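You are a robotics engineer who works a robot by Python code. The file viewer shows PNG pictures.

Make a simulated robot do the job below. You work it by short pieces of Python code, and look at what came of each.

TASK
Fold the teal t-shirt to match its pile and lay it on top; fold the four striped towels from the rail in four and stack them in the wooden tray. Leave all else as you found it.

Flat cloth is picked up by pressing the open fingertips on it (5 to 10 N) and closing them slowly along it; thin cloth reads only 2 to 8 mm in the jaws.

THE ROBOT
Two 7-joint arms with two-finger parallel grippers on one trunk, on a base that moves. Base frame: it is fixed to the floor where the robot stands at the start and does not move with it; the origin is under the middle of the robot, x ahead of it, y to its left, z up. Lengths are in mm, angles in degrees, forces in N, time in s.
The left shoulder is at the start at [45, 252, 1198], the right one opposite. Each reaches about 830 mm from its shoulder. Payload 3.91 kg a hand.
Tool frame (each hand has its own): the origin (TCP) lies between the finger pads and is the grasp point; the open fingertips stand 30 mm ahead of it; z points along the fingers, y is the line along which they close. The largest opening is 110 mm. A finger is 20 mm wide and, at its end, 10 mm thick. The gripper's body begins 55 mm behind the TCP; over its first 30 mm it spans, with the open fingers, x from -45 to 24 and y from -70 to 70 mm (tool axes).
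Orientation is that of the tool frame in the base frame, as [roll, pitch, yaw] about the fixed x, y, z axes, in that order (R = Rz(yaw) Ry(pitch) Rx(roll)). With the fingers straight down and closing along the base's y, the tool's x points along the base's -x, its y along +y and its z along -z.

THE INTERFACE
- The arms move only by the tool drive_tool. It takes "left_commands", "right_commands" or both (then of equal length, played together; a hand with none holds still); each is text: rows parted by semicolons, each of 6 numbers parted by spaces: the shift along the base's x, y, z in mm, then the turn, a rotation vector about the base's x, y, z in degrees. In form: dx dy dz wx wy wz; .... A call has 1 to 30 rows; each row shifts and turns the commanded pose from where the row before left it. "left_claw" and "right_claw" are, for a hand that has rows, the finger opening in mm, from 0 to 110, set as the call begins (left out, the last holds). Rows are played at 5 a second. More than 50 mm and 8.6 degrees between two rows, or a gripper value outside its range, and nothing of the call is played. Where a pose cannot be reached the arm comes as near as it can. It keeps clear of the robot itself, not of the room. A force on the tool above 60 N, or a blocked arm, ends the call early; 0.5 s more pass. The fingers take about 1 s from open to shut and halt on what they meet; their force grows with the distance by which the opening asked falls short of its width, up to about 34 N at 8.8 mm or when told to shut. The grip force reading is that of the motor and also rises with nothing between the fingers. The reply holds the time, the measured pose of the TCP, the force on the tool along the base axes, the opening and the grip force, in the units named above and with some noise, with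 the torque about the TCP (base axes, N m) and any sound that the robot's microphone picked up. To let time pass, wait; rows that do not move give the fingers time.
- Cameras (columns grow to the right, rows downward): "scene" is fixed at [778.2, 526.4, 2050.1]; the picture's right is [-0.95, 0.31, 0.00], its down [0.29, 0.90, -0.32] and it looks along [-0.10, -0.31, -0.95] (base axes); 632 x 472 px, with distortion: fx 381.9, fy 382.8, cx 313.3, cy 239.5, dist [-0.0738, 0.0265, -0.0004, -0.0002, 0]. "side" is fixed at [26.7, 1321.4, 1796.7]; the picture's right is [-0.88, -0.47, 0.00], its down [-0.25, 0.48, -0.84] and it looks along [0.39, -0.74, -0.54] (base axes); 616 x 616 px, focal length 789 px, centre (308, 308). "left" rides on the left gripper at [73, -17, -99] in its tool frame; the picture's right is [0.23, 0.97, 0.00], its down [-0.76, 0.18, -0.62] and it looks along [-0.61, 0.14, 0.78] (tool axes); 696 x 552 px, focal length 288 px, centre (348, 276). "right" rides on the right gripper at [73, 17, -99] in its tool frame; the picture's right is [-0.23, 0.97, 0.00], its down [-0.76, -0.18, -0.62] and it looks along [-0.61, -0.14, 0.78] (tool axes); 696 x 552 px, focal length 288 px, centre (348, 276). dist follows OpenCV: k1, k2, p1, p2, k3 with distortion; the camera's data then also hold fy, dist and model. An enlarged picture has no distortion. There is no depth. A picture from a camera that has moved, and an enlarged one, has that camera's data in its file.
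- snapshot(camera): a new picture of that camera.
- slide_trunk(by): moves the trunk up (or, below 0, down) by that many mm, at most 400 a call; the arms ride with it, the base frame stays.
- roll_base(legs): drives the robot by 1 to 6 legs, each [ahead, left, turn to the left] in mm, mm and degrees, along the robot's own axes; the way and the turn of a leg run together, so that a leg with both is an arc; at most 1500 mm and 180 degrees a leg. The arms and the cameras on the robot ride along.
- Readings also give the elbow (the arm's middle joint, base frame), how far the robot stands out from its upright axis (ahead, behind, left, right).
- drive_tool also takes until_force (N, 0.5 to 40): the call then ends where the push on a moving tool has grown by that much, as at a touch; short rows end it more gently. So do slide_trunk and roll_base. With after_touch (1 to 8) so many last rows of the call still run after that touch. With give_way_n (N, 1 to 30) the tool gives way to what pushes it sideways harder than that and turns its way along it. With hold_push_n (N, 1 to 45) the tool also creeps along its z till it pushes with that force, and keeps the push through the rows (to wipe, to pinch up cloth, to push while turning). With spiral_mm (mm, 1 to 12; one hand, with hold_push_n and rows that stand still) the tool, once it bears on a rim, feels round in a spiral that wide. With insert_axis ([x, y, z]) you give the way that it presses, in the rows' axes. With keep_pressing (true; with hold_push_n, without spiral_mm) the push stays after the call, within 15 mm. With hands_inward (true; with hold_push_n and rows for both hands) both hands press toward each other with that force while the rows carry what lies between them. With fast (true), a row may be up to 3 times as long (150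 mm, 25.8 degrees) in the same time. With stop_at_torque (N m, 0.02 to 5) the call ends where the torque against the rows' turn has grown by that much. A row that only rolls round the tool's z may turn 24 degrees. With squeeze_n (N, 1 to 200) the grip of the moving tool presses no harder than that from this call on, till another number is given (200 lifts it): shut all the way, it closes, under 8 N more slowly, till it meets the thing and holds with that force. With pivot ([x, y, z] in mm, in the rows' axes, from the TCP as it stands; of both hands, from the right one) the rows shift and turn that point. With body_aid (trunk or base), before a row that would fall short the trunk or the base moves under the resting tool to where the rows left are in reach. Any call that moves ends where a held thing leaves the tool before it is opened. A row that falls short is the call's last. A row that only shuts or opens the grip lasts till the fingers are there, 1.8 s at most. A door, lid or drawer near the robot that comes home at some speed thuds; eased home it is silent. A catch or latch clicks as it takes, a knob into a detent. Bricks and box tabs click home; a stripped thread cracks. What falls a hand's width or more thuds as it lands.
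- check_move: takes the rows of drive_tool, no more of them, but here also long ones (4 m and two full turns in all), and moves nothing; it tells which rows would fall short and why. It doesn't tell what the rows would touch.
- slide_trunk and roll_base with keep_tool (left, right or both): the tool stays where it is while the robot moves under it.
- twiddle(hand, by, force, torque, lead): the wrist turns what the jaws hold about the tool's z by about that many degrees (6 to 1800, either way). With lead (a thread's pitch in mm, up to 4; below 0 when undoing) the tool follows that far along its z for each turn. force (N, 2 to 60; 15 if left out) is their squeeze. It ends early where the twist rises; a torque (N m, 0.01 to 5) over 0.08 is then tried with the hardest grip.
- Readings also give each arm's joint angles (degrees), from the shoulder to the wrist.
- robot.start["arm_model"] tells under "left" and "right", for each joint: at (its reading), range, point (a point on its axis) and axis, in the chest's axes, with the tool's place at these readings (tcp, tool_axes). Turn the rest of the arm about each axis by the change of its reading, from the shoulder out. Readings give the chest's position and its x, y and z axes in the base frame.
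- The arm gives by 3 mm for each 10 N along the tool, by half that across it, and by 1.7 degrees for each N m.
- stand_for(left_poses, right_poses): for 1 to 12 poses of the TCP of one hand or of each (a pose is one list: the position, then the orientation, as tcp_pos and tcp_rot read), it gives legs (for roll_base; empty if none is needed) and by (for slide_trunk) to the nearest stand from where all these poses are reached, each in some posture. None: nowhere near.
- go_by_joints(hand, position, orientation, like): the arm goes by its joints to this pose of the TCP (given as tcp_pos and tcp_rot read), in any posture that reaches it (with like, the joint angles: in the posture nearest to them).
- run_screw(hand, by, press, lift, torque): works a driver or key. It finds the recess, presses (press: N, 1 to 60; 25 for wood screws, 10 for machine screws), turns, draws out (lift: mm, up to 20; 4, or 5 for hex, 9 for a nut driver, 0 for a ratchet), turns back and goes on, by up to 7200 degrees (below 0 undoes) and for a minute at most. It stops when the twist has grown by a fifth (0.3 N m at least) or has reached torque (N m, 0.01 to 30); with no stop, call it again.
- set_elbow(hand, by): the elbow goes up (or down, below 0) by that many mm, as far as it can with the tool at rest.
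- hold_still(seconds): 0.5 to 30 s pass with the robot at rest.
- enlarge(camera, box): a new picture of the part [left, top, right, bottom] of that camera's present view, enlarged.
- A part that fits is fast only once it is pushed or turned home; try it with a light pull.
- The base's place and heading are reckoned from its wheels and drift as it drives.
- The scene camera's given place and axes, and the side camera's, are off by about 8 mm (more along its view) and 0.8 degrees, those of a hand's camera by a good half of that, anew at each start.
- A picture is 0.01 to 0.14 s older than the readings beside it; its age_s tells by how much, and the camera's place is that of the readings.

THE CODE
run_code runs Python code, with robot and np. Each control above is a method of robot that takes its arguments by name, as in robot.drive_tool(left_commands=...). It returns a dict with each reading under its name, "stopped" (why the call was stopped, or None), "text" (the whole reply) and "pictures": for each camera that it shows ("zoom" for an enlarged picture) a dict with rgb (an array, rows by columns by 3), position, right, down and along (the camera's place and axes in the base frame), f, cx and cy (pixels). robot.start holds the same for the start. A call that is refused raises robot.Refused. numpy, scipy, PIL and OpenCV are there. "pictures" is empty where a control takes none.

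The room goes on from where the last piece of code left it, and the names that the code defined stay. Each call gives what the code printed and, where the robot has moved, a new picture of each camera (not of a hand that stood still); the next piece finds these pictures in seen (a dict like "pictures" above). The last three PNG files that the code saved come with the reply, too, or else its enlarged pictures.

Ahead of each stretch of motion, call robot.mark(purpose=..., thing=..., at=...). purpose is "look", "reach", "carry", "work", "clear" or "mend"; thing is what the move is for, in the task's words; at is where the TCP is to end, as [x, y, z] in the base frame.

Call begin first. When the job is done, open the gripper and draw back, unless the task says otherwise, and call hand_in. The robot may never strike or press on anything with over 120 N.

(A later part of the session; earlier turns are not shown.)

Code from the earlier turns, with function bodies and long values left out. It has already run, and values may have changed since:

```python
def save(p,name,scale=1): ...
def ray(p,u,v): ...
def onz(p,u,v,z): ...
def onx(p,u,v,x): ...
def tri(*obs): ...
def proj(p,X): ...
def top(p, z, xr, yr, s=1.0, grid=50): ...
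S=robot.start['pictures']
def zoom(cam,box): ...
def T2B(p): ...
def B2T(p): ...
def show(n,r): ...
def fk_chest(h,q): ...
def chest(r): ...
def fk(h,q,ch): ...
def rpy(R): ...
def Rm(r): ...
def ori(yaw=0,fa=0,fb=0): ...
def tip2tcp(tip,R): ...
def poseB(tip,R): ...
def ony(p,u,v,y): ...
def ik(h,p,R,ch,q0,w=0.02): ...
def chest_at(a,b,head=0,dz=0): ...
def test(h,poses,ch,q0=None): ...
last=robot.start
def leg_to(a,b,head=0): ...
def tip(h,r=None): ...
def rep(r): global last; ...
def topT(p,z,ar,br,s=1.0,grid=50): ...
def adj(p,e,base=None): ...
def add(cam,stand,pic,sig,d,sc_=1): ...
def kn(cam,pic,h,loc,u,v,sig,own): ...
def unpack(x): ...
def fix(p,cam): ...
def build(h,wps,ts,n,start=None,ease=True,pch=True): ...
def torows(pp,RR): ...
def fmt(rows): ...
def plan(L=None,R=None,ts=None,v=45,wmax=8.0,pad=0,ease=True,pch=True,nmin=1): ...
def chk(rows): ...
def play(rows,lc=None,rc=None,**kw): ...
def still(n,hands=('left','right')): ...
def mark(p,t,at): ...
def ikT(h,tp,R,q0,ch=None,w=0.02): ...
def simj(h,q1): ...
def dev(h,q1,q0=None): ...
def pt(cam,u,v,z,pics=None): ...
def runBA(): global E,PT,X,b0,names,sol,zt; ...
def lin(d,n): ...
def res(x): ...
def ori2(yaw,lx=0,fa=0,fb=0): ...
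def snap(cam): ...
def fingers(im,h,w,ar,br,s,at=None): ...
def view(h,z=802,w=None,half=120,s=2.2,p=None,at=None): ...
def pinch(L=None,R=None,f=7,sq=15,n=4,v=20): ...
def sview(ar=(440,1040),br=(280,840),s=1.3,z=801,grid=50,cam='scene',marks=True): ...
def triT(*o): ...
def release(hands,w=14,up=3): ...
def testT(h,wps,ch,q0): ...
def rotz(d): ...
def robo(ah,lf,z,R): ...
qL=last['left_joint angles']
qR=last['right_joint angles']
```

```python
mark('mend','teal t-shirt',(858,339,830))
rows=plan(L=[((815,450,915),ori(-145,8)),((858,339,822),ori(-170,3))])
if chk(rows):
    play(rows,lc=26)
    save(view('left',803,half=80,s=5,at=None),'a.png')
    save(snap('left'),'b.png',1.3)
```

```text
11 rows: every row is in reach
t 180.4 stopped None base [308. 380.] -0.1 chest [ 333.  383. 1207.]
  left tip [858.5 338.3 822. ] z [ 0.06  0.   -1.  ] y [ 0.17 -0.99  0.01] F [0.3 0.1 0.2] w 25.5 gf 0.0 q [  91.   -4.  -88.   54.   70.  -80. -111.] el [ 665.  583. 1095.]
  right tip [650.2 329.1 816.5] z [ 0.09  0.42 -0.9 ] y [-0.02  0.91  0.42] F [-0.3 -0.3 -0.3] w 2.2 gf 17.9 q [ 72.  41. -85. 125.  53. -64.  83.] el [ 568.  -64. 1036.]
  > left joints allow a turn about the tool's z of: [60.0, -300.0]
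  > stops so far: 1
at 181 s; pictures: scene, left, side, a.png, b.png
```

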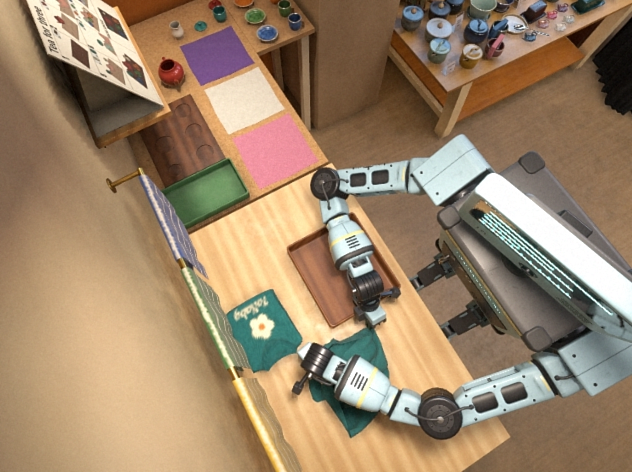

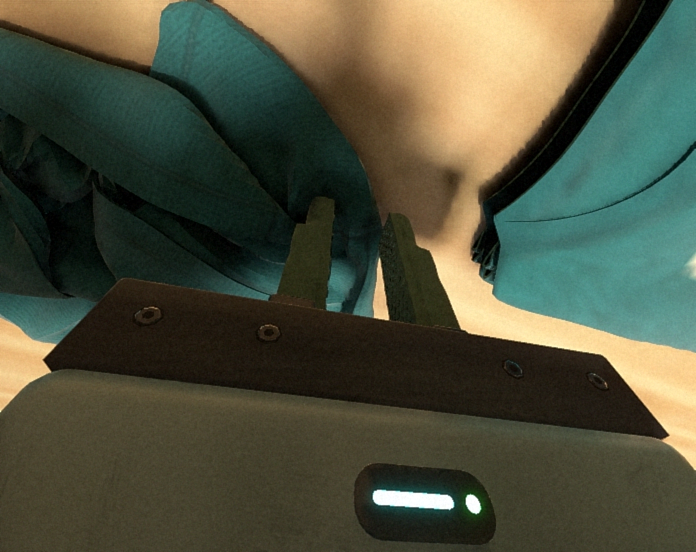

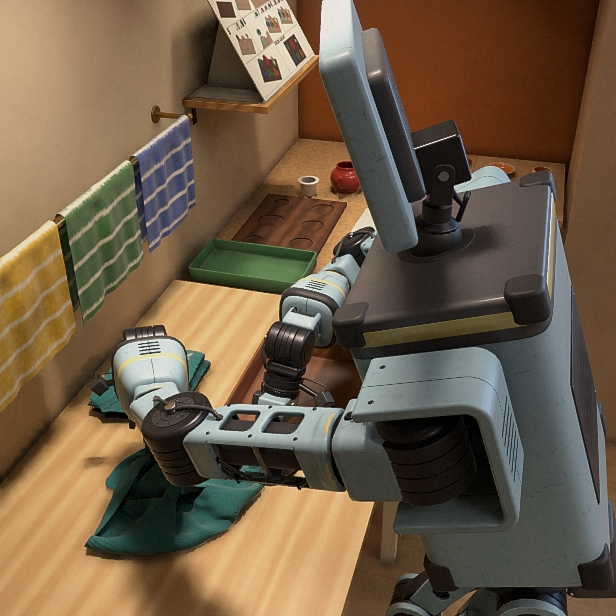

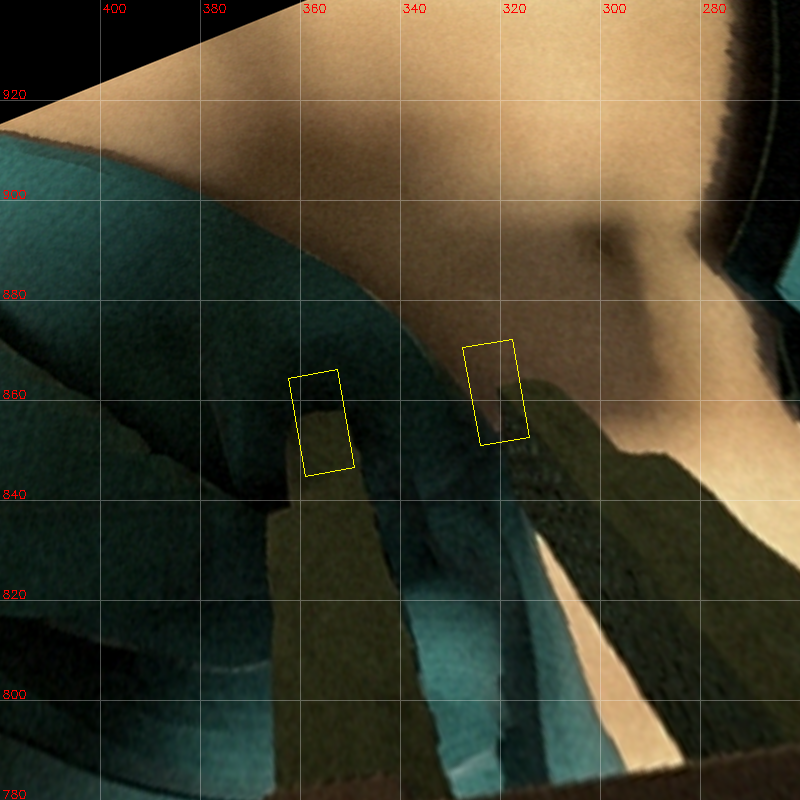

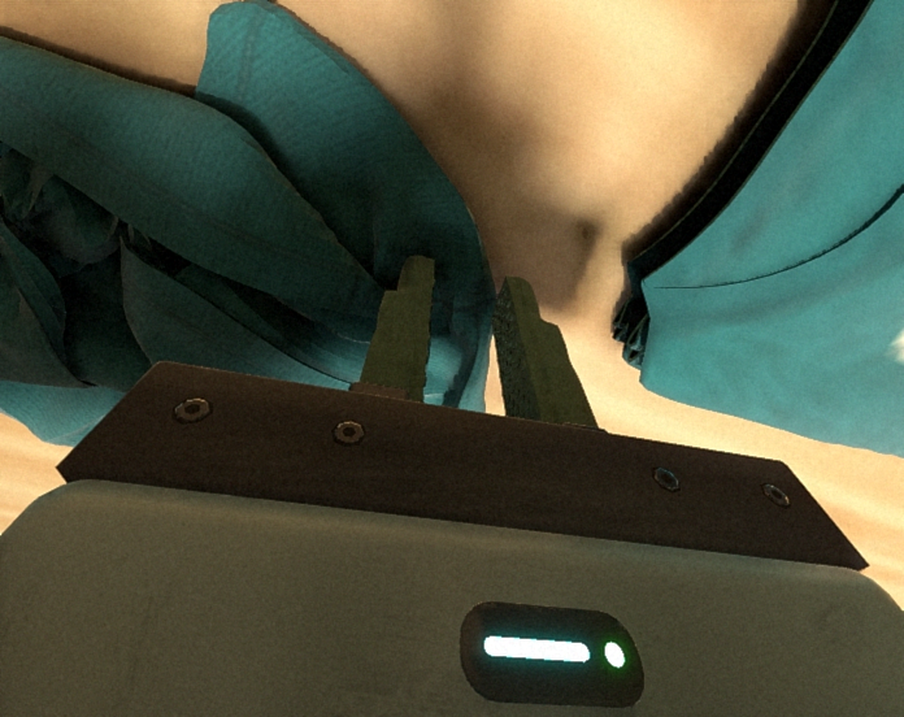

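```python
pinch(L=[((858,338,805),ori(-170,2))],f=7,sq=18)
mark('mend','teal t-shirt',(850,400,950))
rows=plan(L=[((850,400,950),ori(-175,15))],R=[((635,400,950),ori(0,5,35))])
if last['left_grip_width']>1 and chk(rows):
    play(rows)
    save(zoom('side',[40,330,340,600]),'a.png',1.5)
    save(zoom('scene',[270,290,450,450]),'b.png',1.5)
```

```text
t 184.3 stopped None base [308. 380.] -0.1 chest [ 333.  383. 1207.]
  left tip [857.7 338.3 804.9] z [ 0.03 -0.   -1.  ] y [ 0.17 -0.99  0.01] F [0.4 0.  0.4] w 25.5 gf 0.1 q [  89.   -5.  -88.   50.   70.  -79. -113.] el [ 661.  574. 1087.]
  right tip [650.1 329.  816.5] z [ 0.09  0.42 -0.9 ] y [-0.02  0.91  0.42] F [ 0.  -0.3 -0.4] w 2.2 gf 17.6 q [ 72.  41. -85. 125.  53. -64.  83.] el [ 568.  -64. 1036.]
  > left joints allow a turn about the tool's z of: [60.0, -300.0]
  > stops so far: 1
t 185.4 stopped None base [308. 380.] -0.1 chest [ 333.  383. 1207.]
  left tip [858.1 338.4 801.9] z [ 0.03  0.   -1.  ] y [ 0.17 -0.99  0.  ] F [0.  0.5 6.6] w 25.5 gf 0.8 q [  89.   -6.  -88.   49.   70.  -79. -114.] el [ 660.  571. 1086.]
  right tip [649.8 328.9 816.3] z [ 0.09  0.42 -0.9 ] y [-0.02  0.91  0.42] F [ 0.1 -0.3 -0.3] w 2.2 gf 17.6 q [ 72.  41. -85. 125.  53. -64.  83.] el [ 568.  -64. 1036.]
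  > left joints allow a turn about the tool's z of: [60.0, -300.0]
  > stops so far: 1
t 187.7 stopped None base [308. 380.] -0.1 chest [ 333.  383. 1207.]
  left tip [858.3 337.9 801.8] z [ 0.03 -0.   -1.  ] y [ 0.17 -0.99  0.01] F [ 0.2 -0.9  6.2] w 2.4 gf 17.6 q [  89.   -5.  -88.   49.   70.  -79. -114.] el [ 660.  573. 1085.]
  right tip [649.9 328.7 816.6] z [ 0.09  0.42 -0.9 ] y [-0.02  0.91  0.42] F [-0.1 -0.3 -0.3] w 2.2 gf 17.3 q [ 72.  41. -85. 125.  53. -64.  83.] el [ 568.  -64. 1036.]
  > left joints allow a turn about the tool's z of: [60.0, -300.0]
  > stops so far: 1
5 rows: every row is in reach
t 189.3 stopped None base [308. 380.] -0.1 chest [ 334.  383. 1206.]
  left tip [849.3 400.3 946.9] z [ 0.25  0.   -0.97] y [ 0.09 -1.    0.02] F [ 0.2 -0.2 -0.1] w 2.4 gf 17.5 q [ 100.   14.  -84.   88.   67.  -89. -101.] el [ 679.  686. 1149.]
  right tip [634.8 399.6 949.7] z [ 0.08  0.58 -0.81] y [-0.02  0.82  0.58] F [ 0.5 -0.6 -0.9] w 2.2 gf 17.4 q [ 81.  34. -76. 133.  63. -69.  95.] el [ 613.  -29. 1063.]
  > left joints allow a turn about the tool's z of: [70.0, -300.0]
  > right joints allow a turn about the tool's z of: [110.0, -360.0]
  > stops so far: 1
at 190 s; pictures: scene, right, left, side, a.png, b.png
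```

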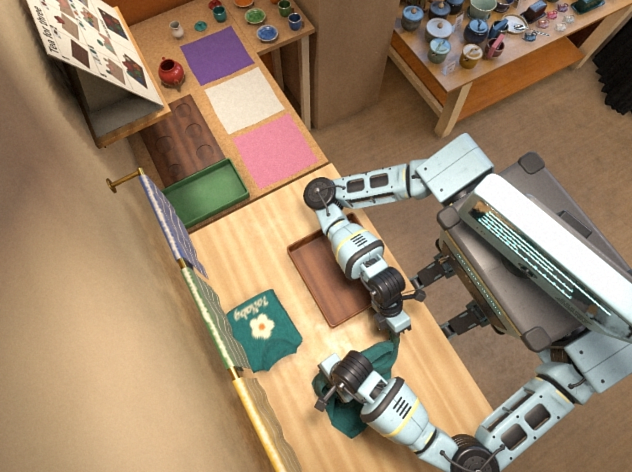

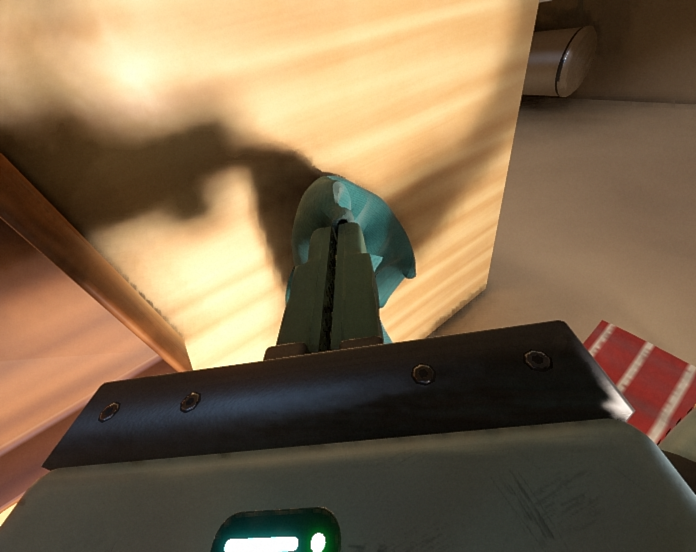

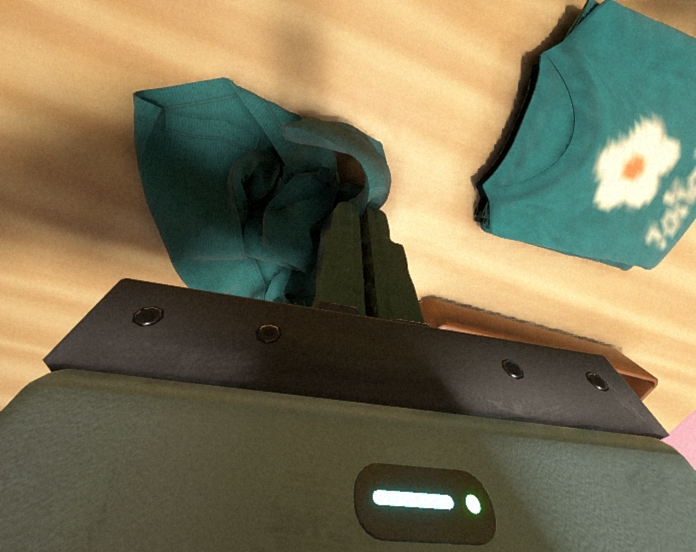

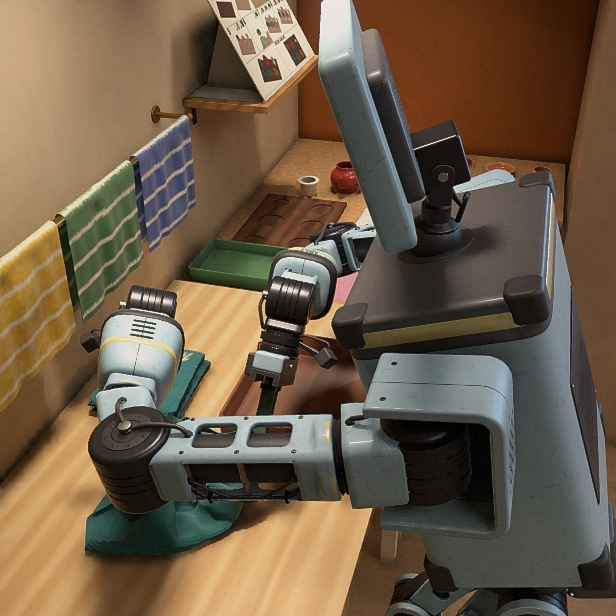

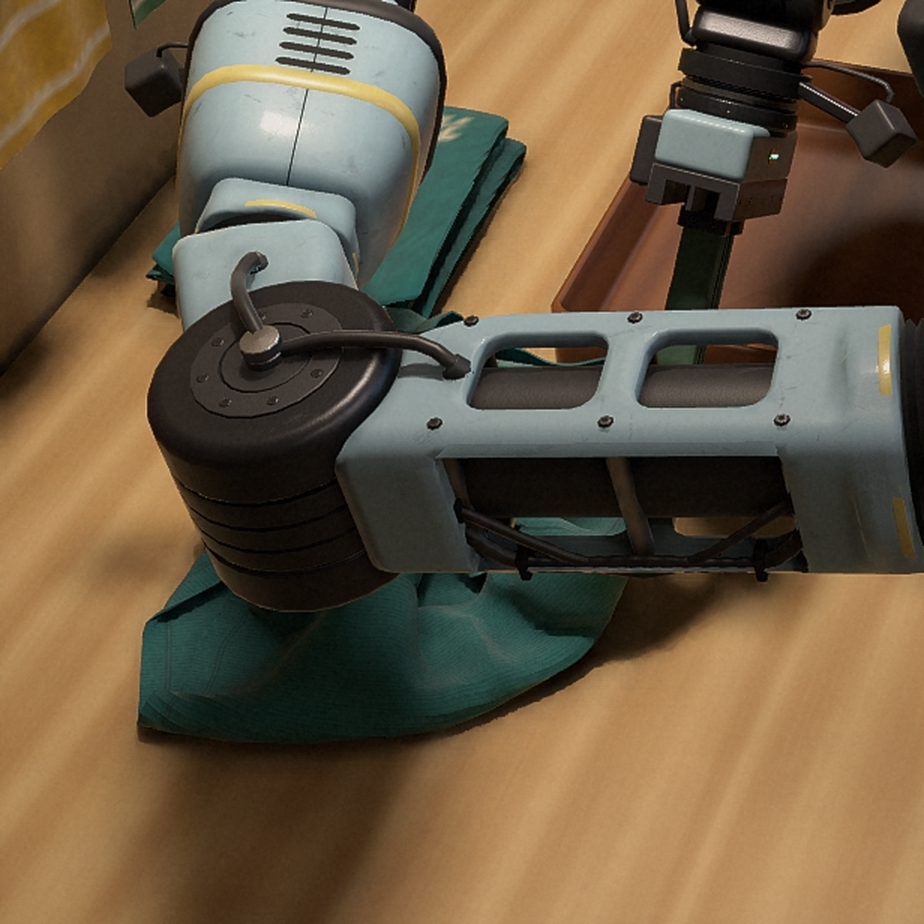

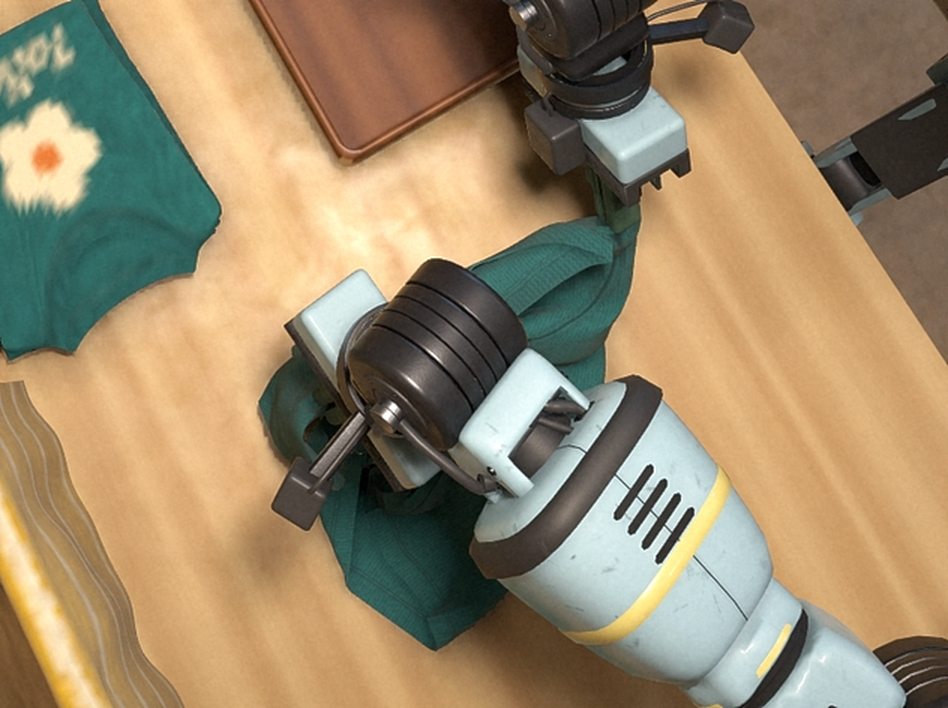

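```python
mark('mend','teal t-shirt',(845,770,1290))
rows=plan(L=[((848,530,1170),ori(-180,32)),((845,770,1290),ori(-180,45))],R=[((620,530,1170),ori(0,5,52)),((610,770,1290),ori(0,5,68))])
if chk(rows):
    play(rows)
    robot.hold_still(seconds=0.5)
    save(robot.snapshot(camera='side')['pictures']['side'],'a.png',1.6)
```

```text
13 rows: right hand would fall short: row 12, 13 (row 12: the arm would meet the robot's body; short by 37.0 mm and 2.0 degrees; no clear posture reaches the last pose from here; it does with the base 0.0 mm ahead and 100.0 to the left; with body_aid the robot looks for a place from which the rows are in reach)
at 190 s; pictures: scene, side
```

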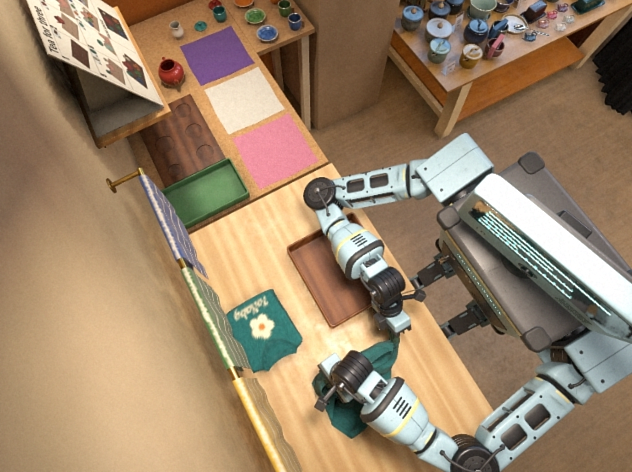

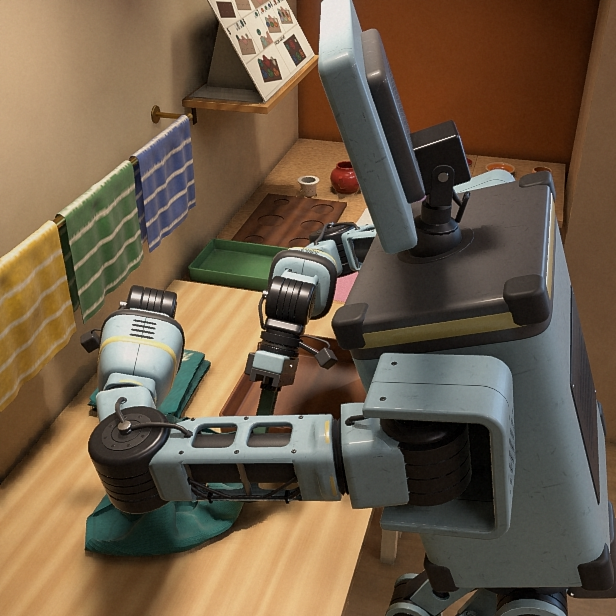

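```python
rows=plan(L=[((848,510,1170),ori(-180,32)),((845,690,1290),ori(-180,45))],R=[((620,510,1170),ori(0,5,52)),((610,690,1290),ori(0,5,68))])
if chk(rows):
    play(rows)
    rep(robot.roll_base(legs=[leg_to(308,450)]))
    save(robot.snapshot(camera='side')['pictures']['side'],'a.png',1.6)
```

```text
12 rows: every row is in reach
t 194.8 stopped None base [308. 380.] -0.1 chest [ 334.  383. 1206.]
  left tip [ 844.6  689.5 1289.8] z [ 0.71  0.   -0.71] y [-0.   -1.   -0.01] F [ 0.  -0.9  0.3] w 2.4 gf 17.1 q [ 125.   57.  -64.  109.   75.  -96. -132.] el [ 546.  899. 1268.]
  right tip [ 610.6  690.5 1290.4] z [ 0.07  0.93 -0.37] y [-0.05  0.38  0.93] F [ 0.7 -1.5 -2. ] w 2.2 gf 17.0 q [108. -14. -58.  98.  64. -60. 113.] el [ 669.  235. 1209.]
  > left joints allow a turn about the tool's z of: [40.0, -310.0]
  > right joints allow a turn about the tool's z of: [30.0, -300.0]
  > stops so far: 1
t 196.6 stopped None base [309. 452.] 0.1 chest [ 334.  452. 1206.]
  left tip [ 845.3  759.2 1289.6] z [ 0.71  0.   -0.71] y [-0.   -1.   -0.01] F [-0.1 -0.3  0.3] w 2.4 gf 17.2 q [ 125.   57.  -64.  109.   75.  -96. -132.] el [ 547.  967. 1268.]
  right tip [ 610.9  759.9 1289.9] z [ 0.07  0.93 -0.37] y [-0.05  0.38  0.93] F [ 1.  -1.3 -2.4] w 2.2 gf 17.1 q [108. -14. -58.  98.  64. -60. 113.] el [ 669.  304. 1209.]
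  > stops so far: 1
at 197 s; pictures: scene, right, left, side, a.png
```

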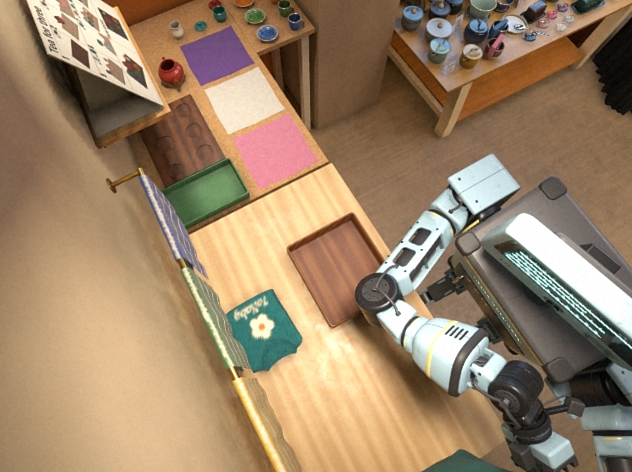

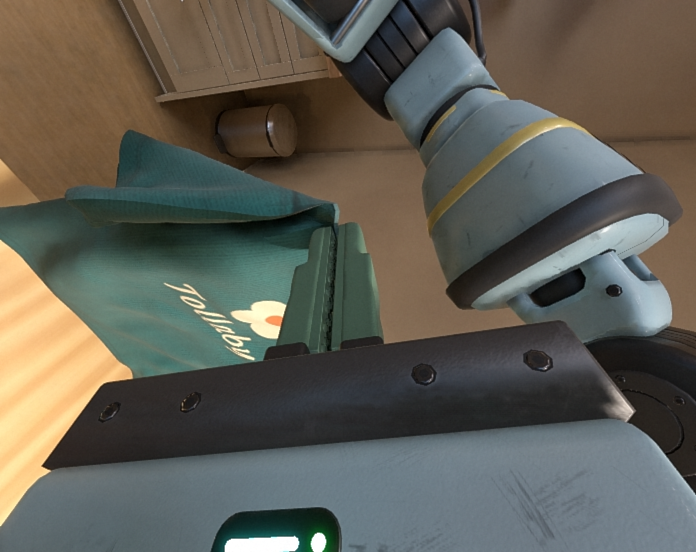

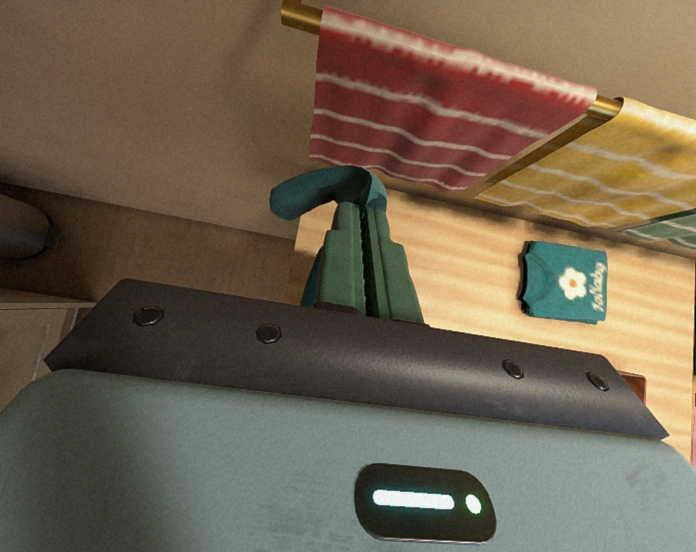

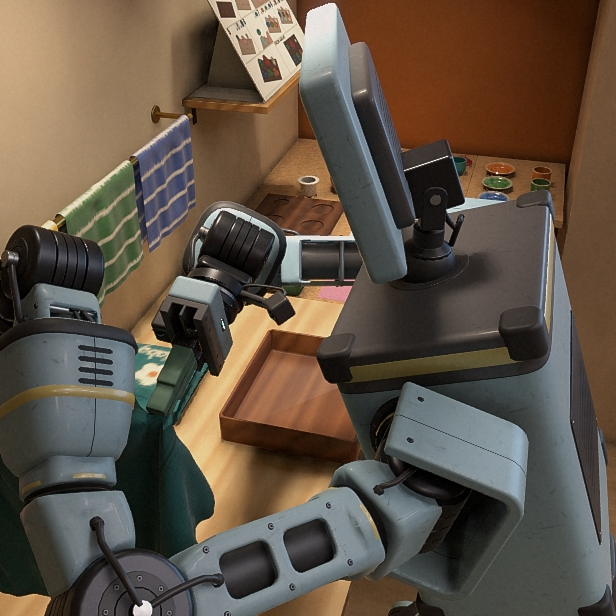

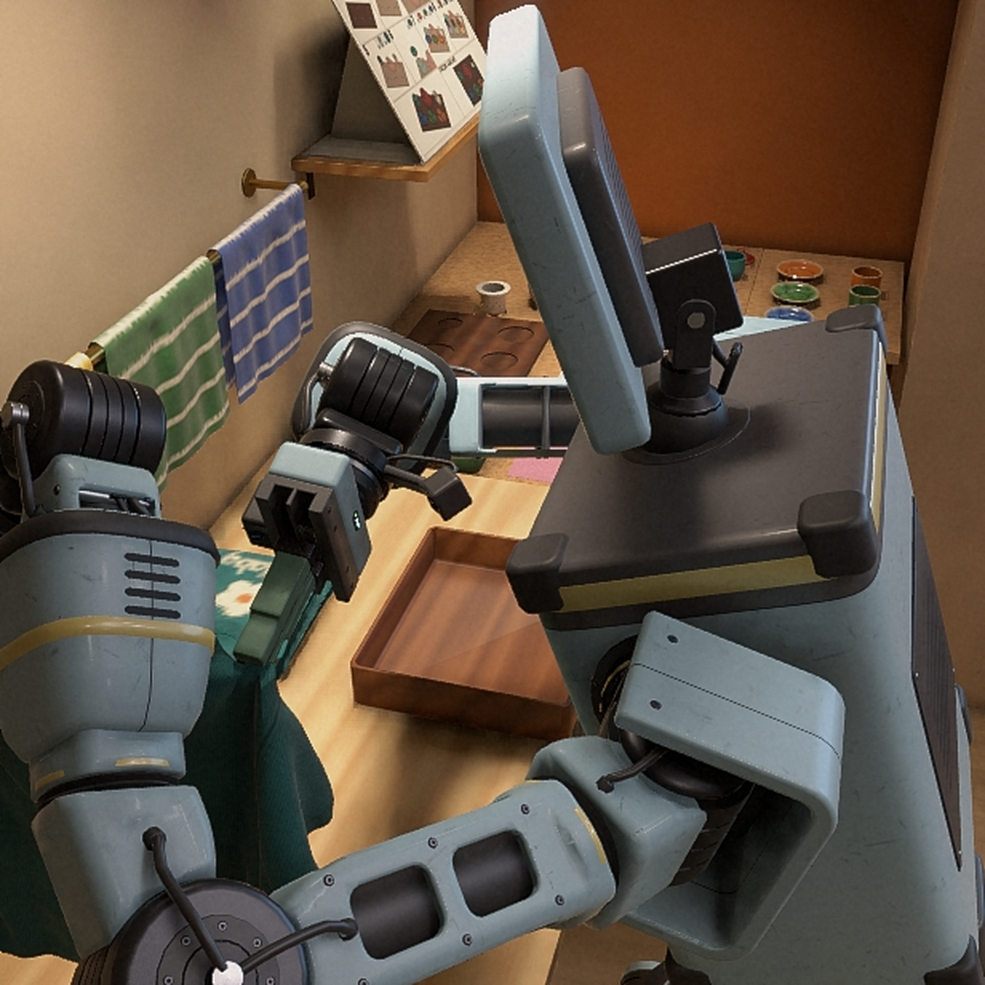

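```python
save(zoom('right',[0,100,360,400]),'a.png',1.5)
save(zoom('side',[0,370,246,616]),'b.png',1.3)
save(zoom('left',[230,130,450,330]),'c.png',1.2)
```

```text
at 199 s; pictures: a.png, b.png, c.png
```

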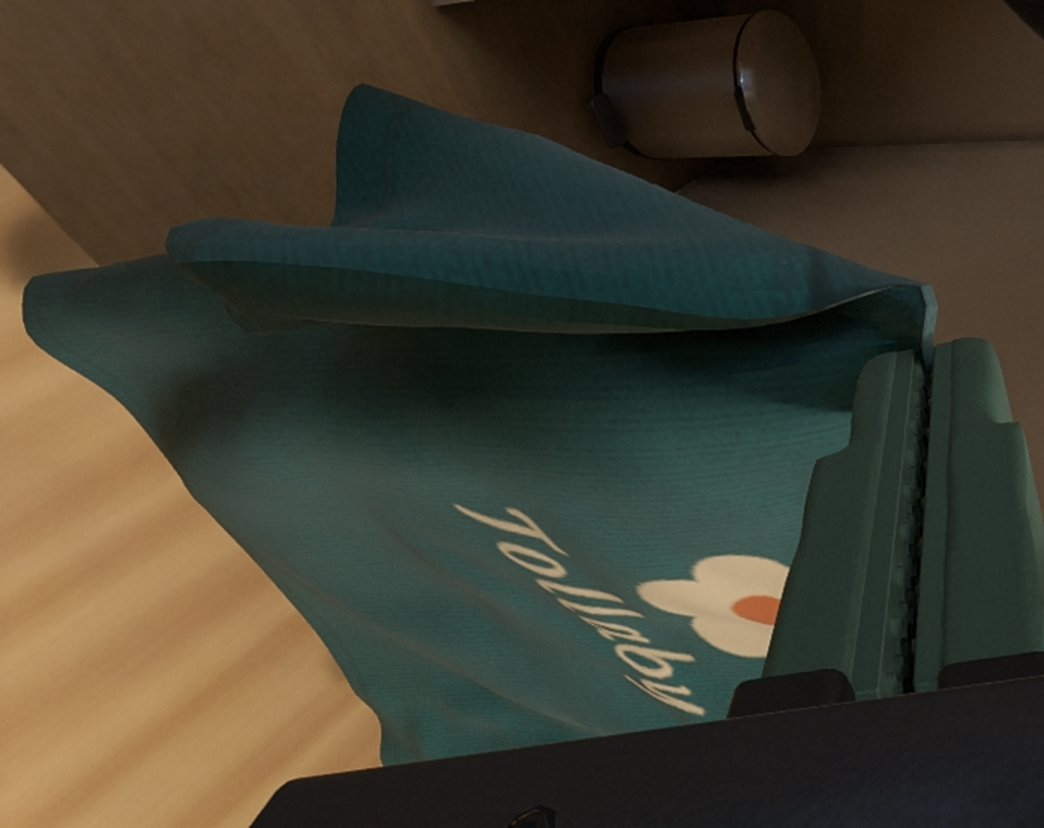

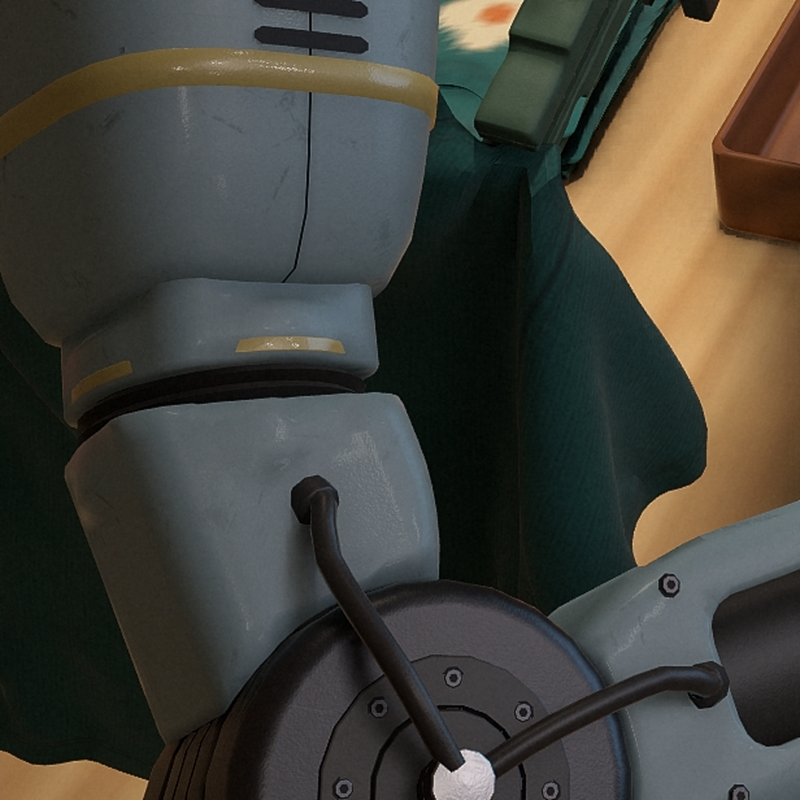

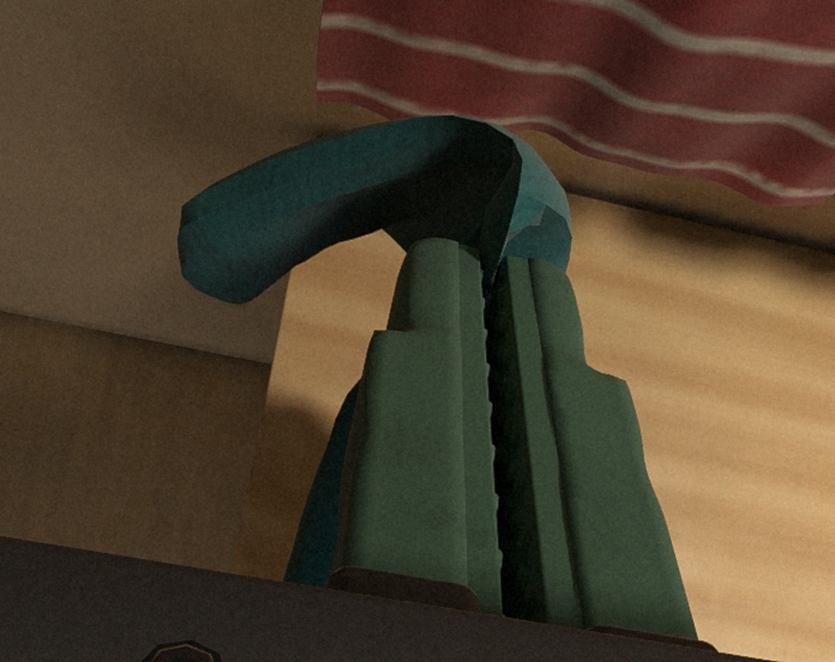

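```python
p=snap('right')
def onplane(p,u,v,ax,val):
    o=B2T(p['position']);X=B2T(onz(p,u,v,0.0));d=X-o
    if (d@B2T(p['along']))<0: d=-d
    return (o+d*(val-o[ax])/d[ax]).round(0)
for nm,(u,v) in dict(flower=(274,320),T=(165,282),y=(252,358),hemN=(5,212),hemmid=(68,285),hemF=(130,370),slv=(68,192),slv2=(130,132)).items():
    print(nm,[onplane(p,u,v,1,b) for b in (750,770)])
print(B2T(p['position']))
```

```text
flower [array([ 678.,  750., 1226.]), array([ 710.,  770., 1200.])]
T [array([ 658.,  750., 1128.]), array([ 685.,  770., 1081.])]
y [array([ 753.,  750., 1168.]), array([ 801.,  770., 1130.])]
hemN [array([600., 750., 971.]), array([615., 770., 891.])]
hemmid [array([699., 750., 924.]), array([735., 770., 834.])]
hemF [array([979., 750., 738.]), array([1074.,  770.,  608.])]
slv [array([ 579.,  750., 1102.]), array([ 590.,  770., 1050.])]
slv2 [array([ 549.,  750., 1200.]), array([ 553.,  770., 1169.])]
[ 527.78631125  655.39430989 1350.4147269 ]
at 199 s; pictures: none, as the robot has not moved
```

```python
mark('mend','teal t-shirt',(845,338,810))
rows=plan(L=[((845,768,1262),ori(-180,45)),((845,720,1215),ori(-180,41)),((845,520,1030),ori(-180,25)),((845,385,885),ori(-180,12,-3)),((845,338,811),ori(-180,8,-3))],
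          R=[((610,765,1262),ori(0,5,68)),((610,712,1215),ori(0,5,64)),((609,508,1030),ori(0,5,45)),((608,371,885),ori(0,5,30)),((608,324,812),ori(0,5,22))],v=36)
if chk(rows):
    play(rows)
    save(sview((440,1000),(280,840),1.6),'a.png')
```

```text
20 rows: every row is in reach
t 203.9 stopped None base [309. 452.] 0.1 chest [ 334.  452. 1206.]
  left tip [844.8 337.  811. ] z [ 0.14 -0.05 -0.99] y [-0.   -1.    0.05] F [-0.1  0.1  0.5] w 2.4 gf 17.0 q [  88.  -12.  -88.   50.   64.  -75. -116.] el [ 651.  605. 1084.]
  right tip [607.4 322.8 811.9] z [ 0.08  0.38 -0.92] y [-0.02  0.93  0.38] F [0.4 0.5 0.7] w 2.2 gf 17.9 q [ 72.  55. -91. 135.  51. -61.  82.] el [ 523.  -56. 1069.]
  > left joints allow a turn about the tool's z of: [60.0, -270.0]
  > right joints allow a turn about the tool's z of: [150.0, -290.0]
  > stops so far: 1
at 204 s; pictures: scene, right, left, side, a.png
```

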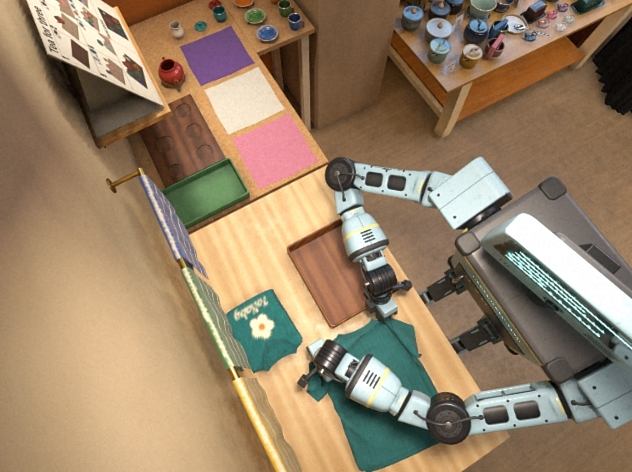

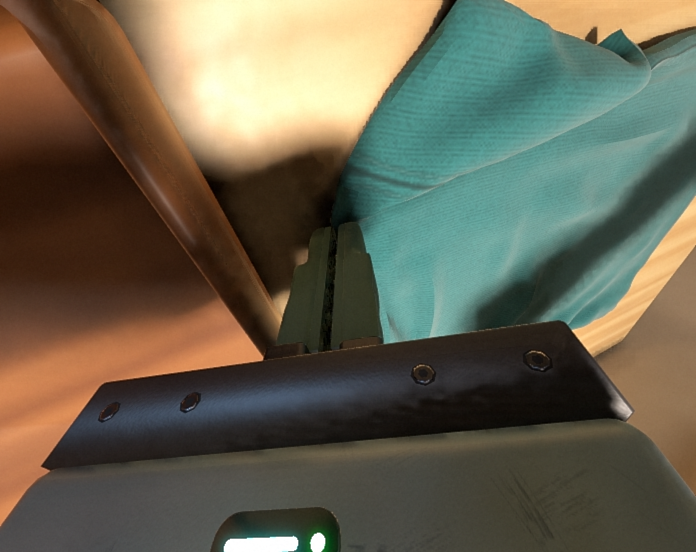

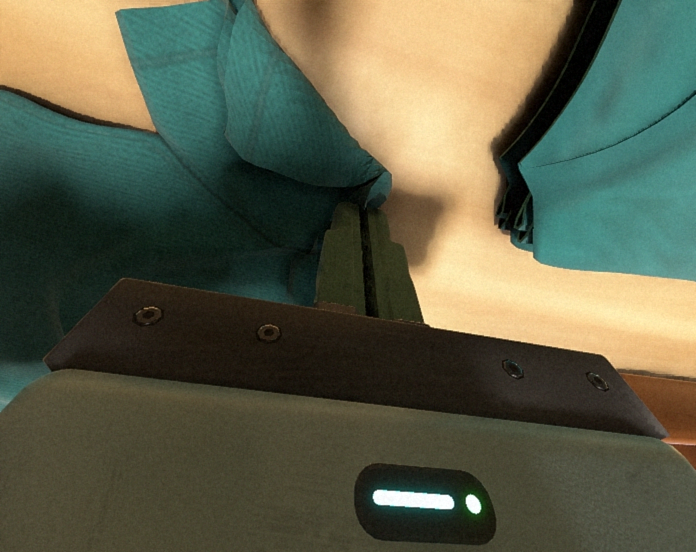

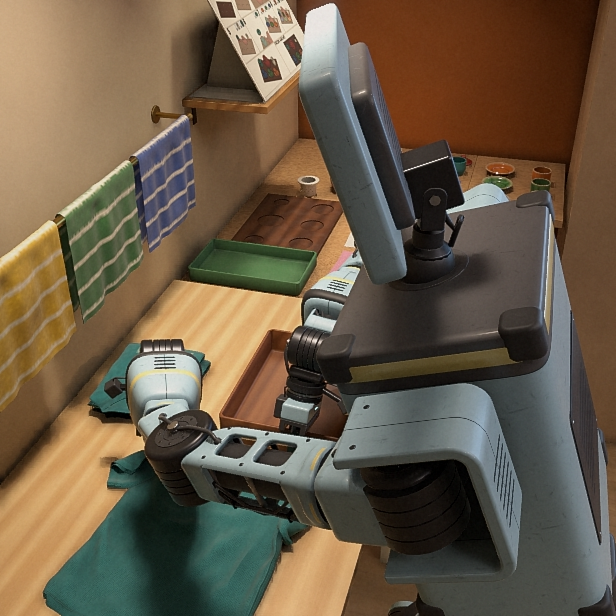

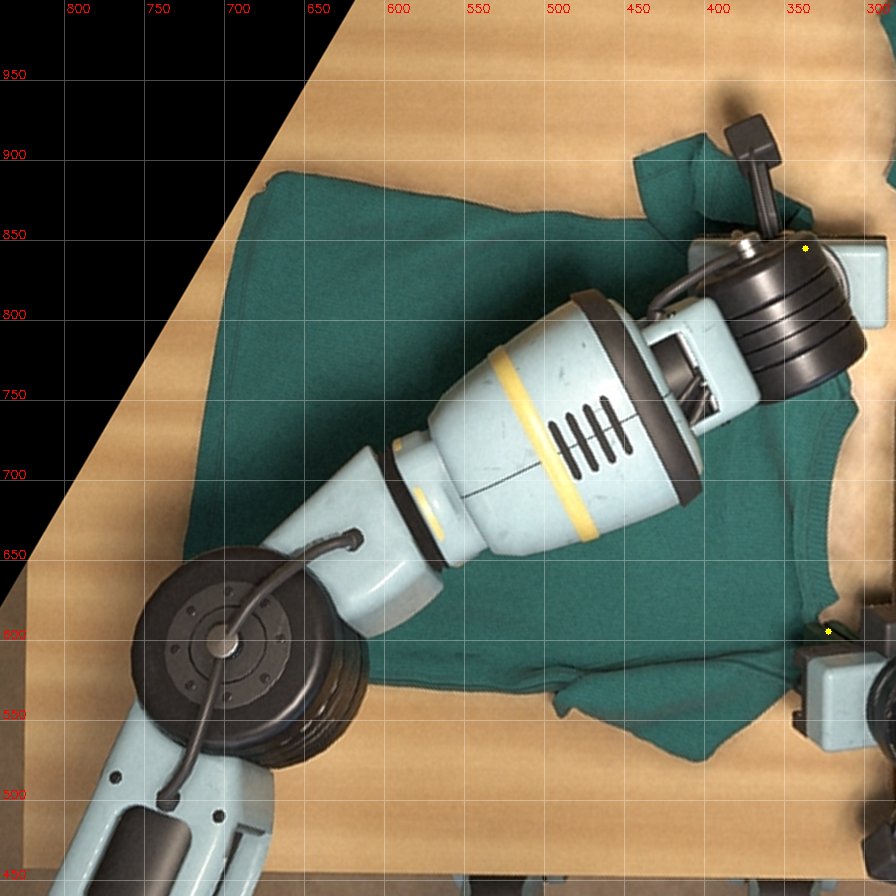

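```python
save(zoom('side',[20,440,320,616]),'a.png',1.8)
save(sview((620,920),(600,800),3.5,grid=20),'b.png')
save(zoom('right',[440,0,696,380]),'c.png',1.5)
```

```text
at 204 s; pictures: a.png, b.png, c.png
```

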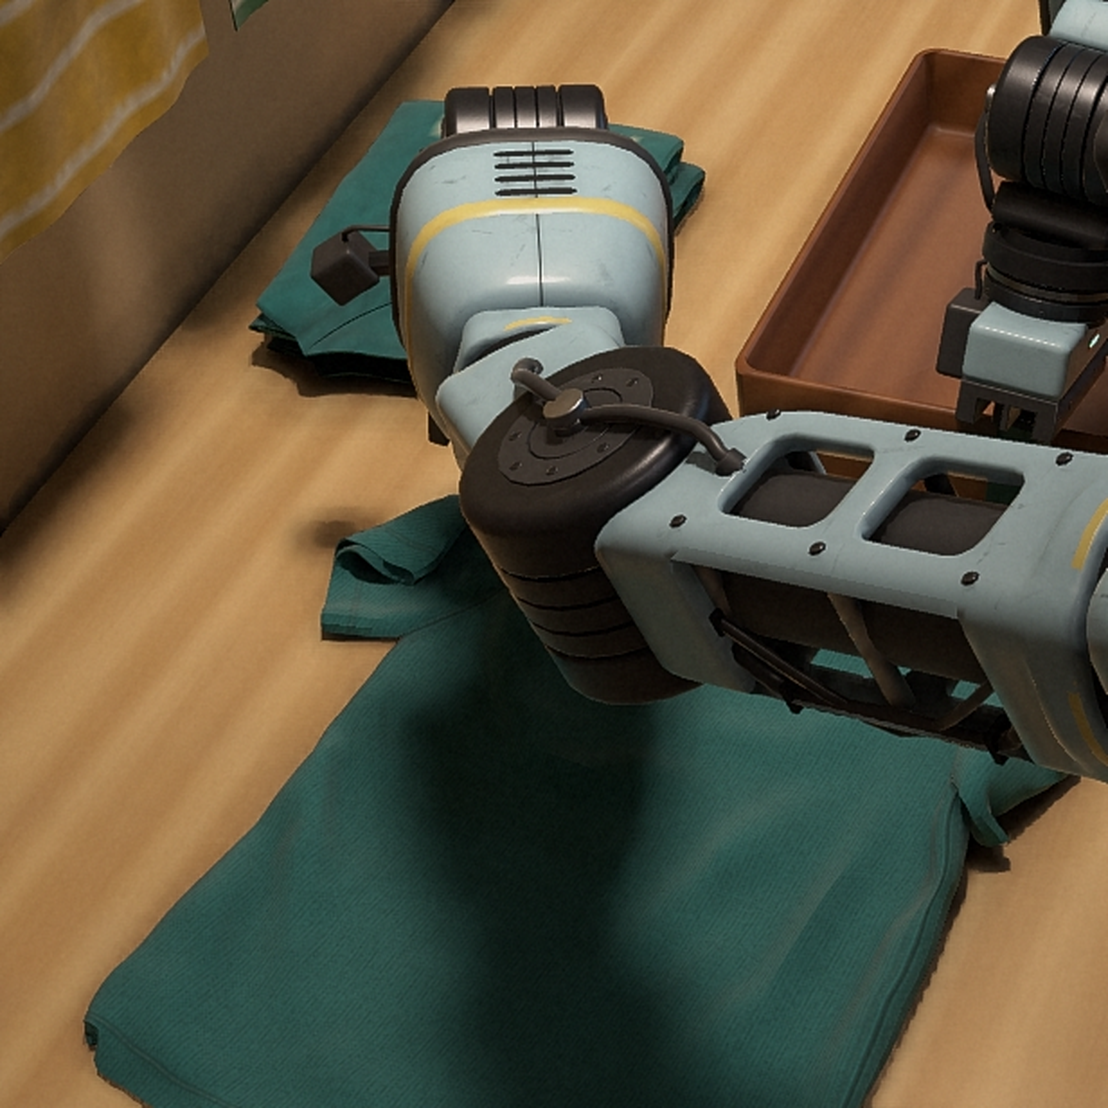

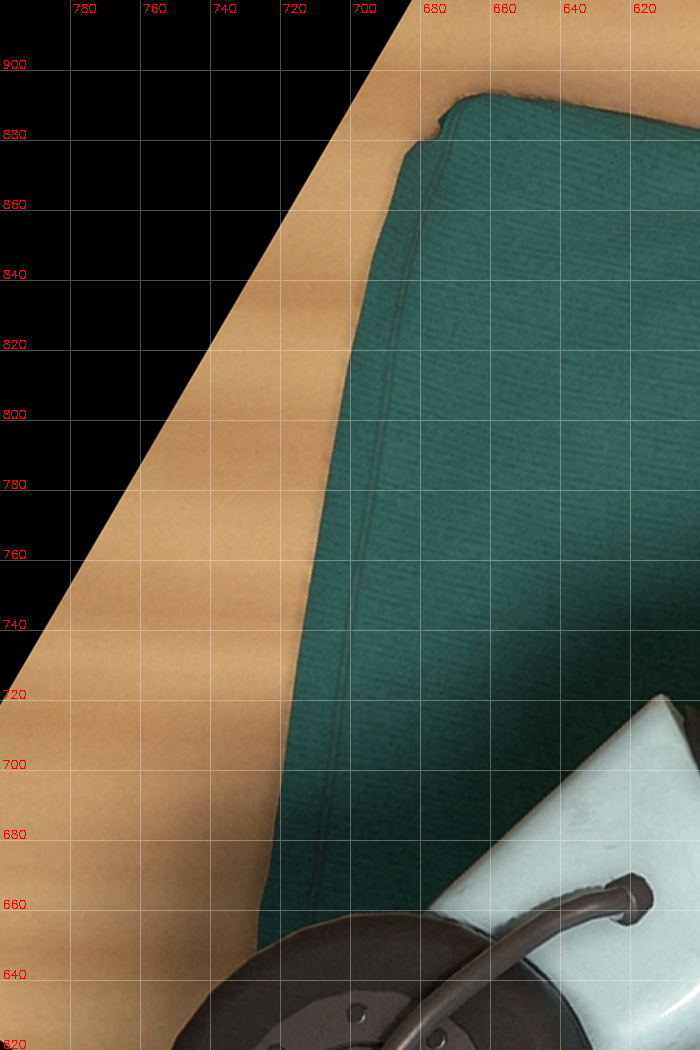

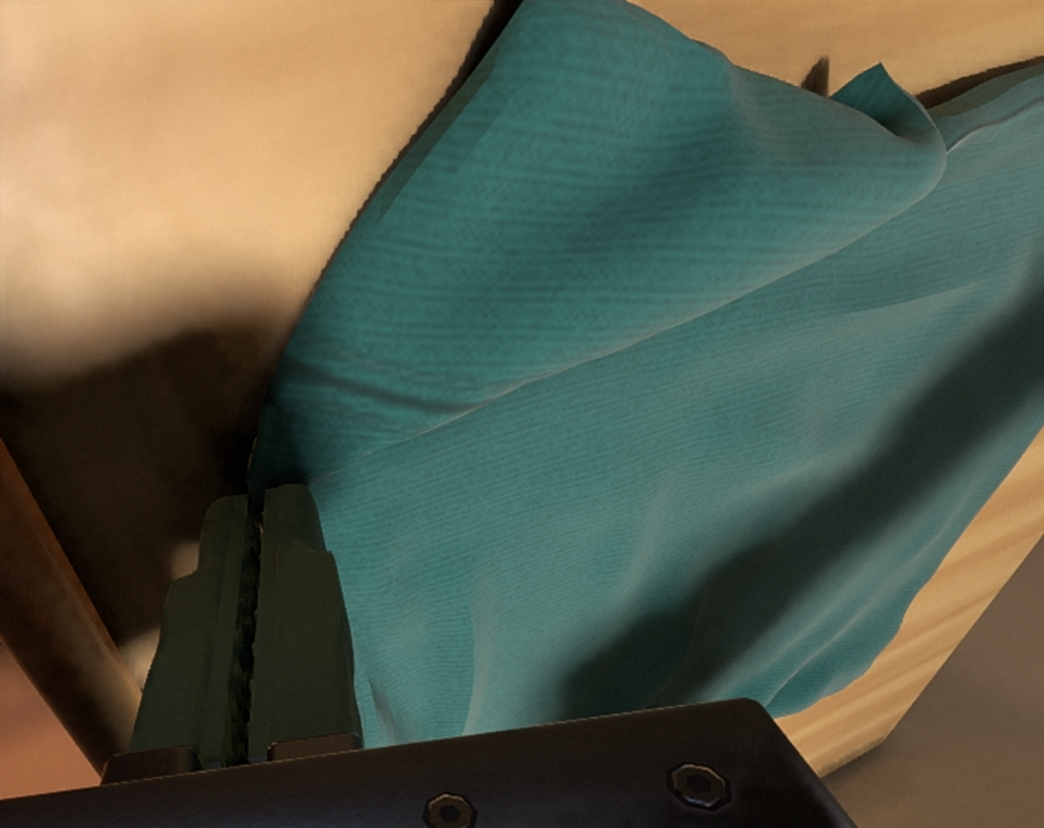

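```python
save(topT(fix(S['scene'],'scene'),801,(440,1040),(280,860),1.5,50),'a.png')
save(sview((440,1040),(280,860),1.5,cam='side'),'b.png')
save(topT(fix(S['side'],'side'),801,(440,1040),(280,860),1.5,50),'c.png')
```

```text
at 204 s; pictures: a.png, b.png, c.png
```

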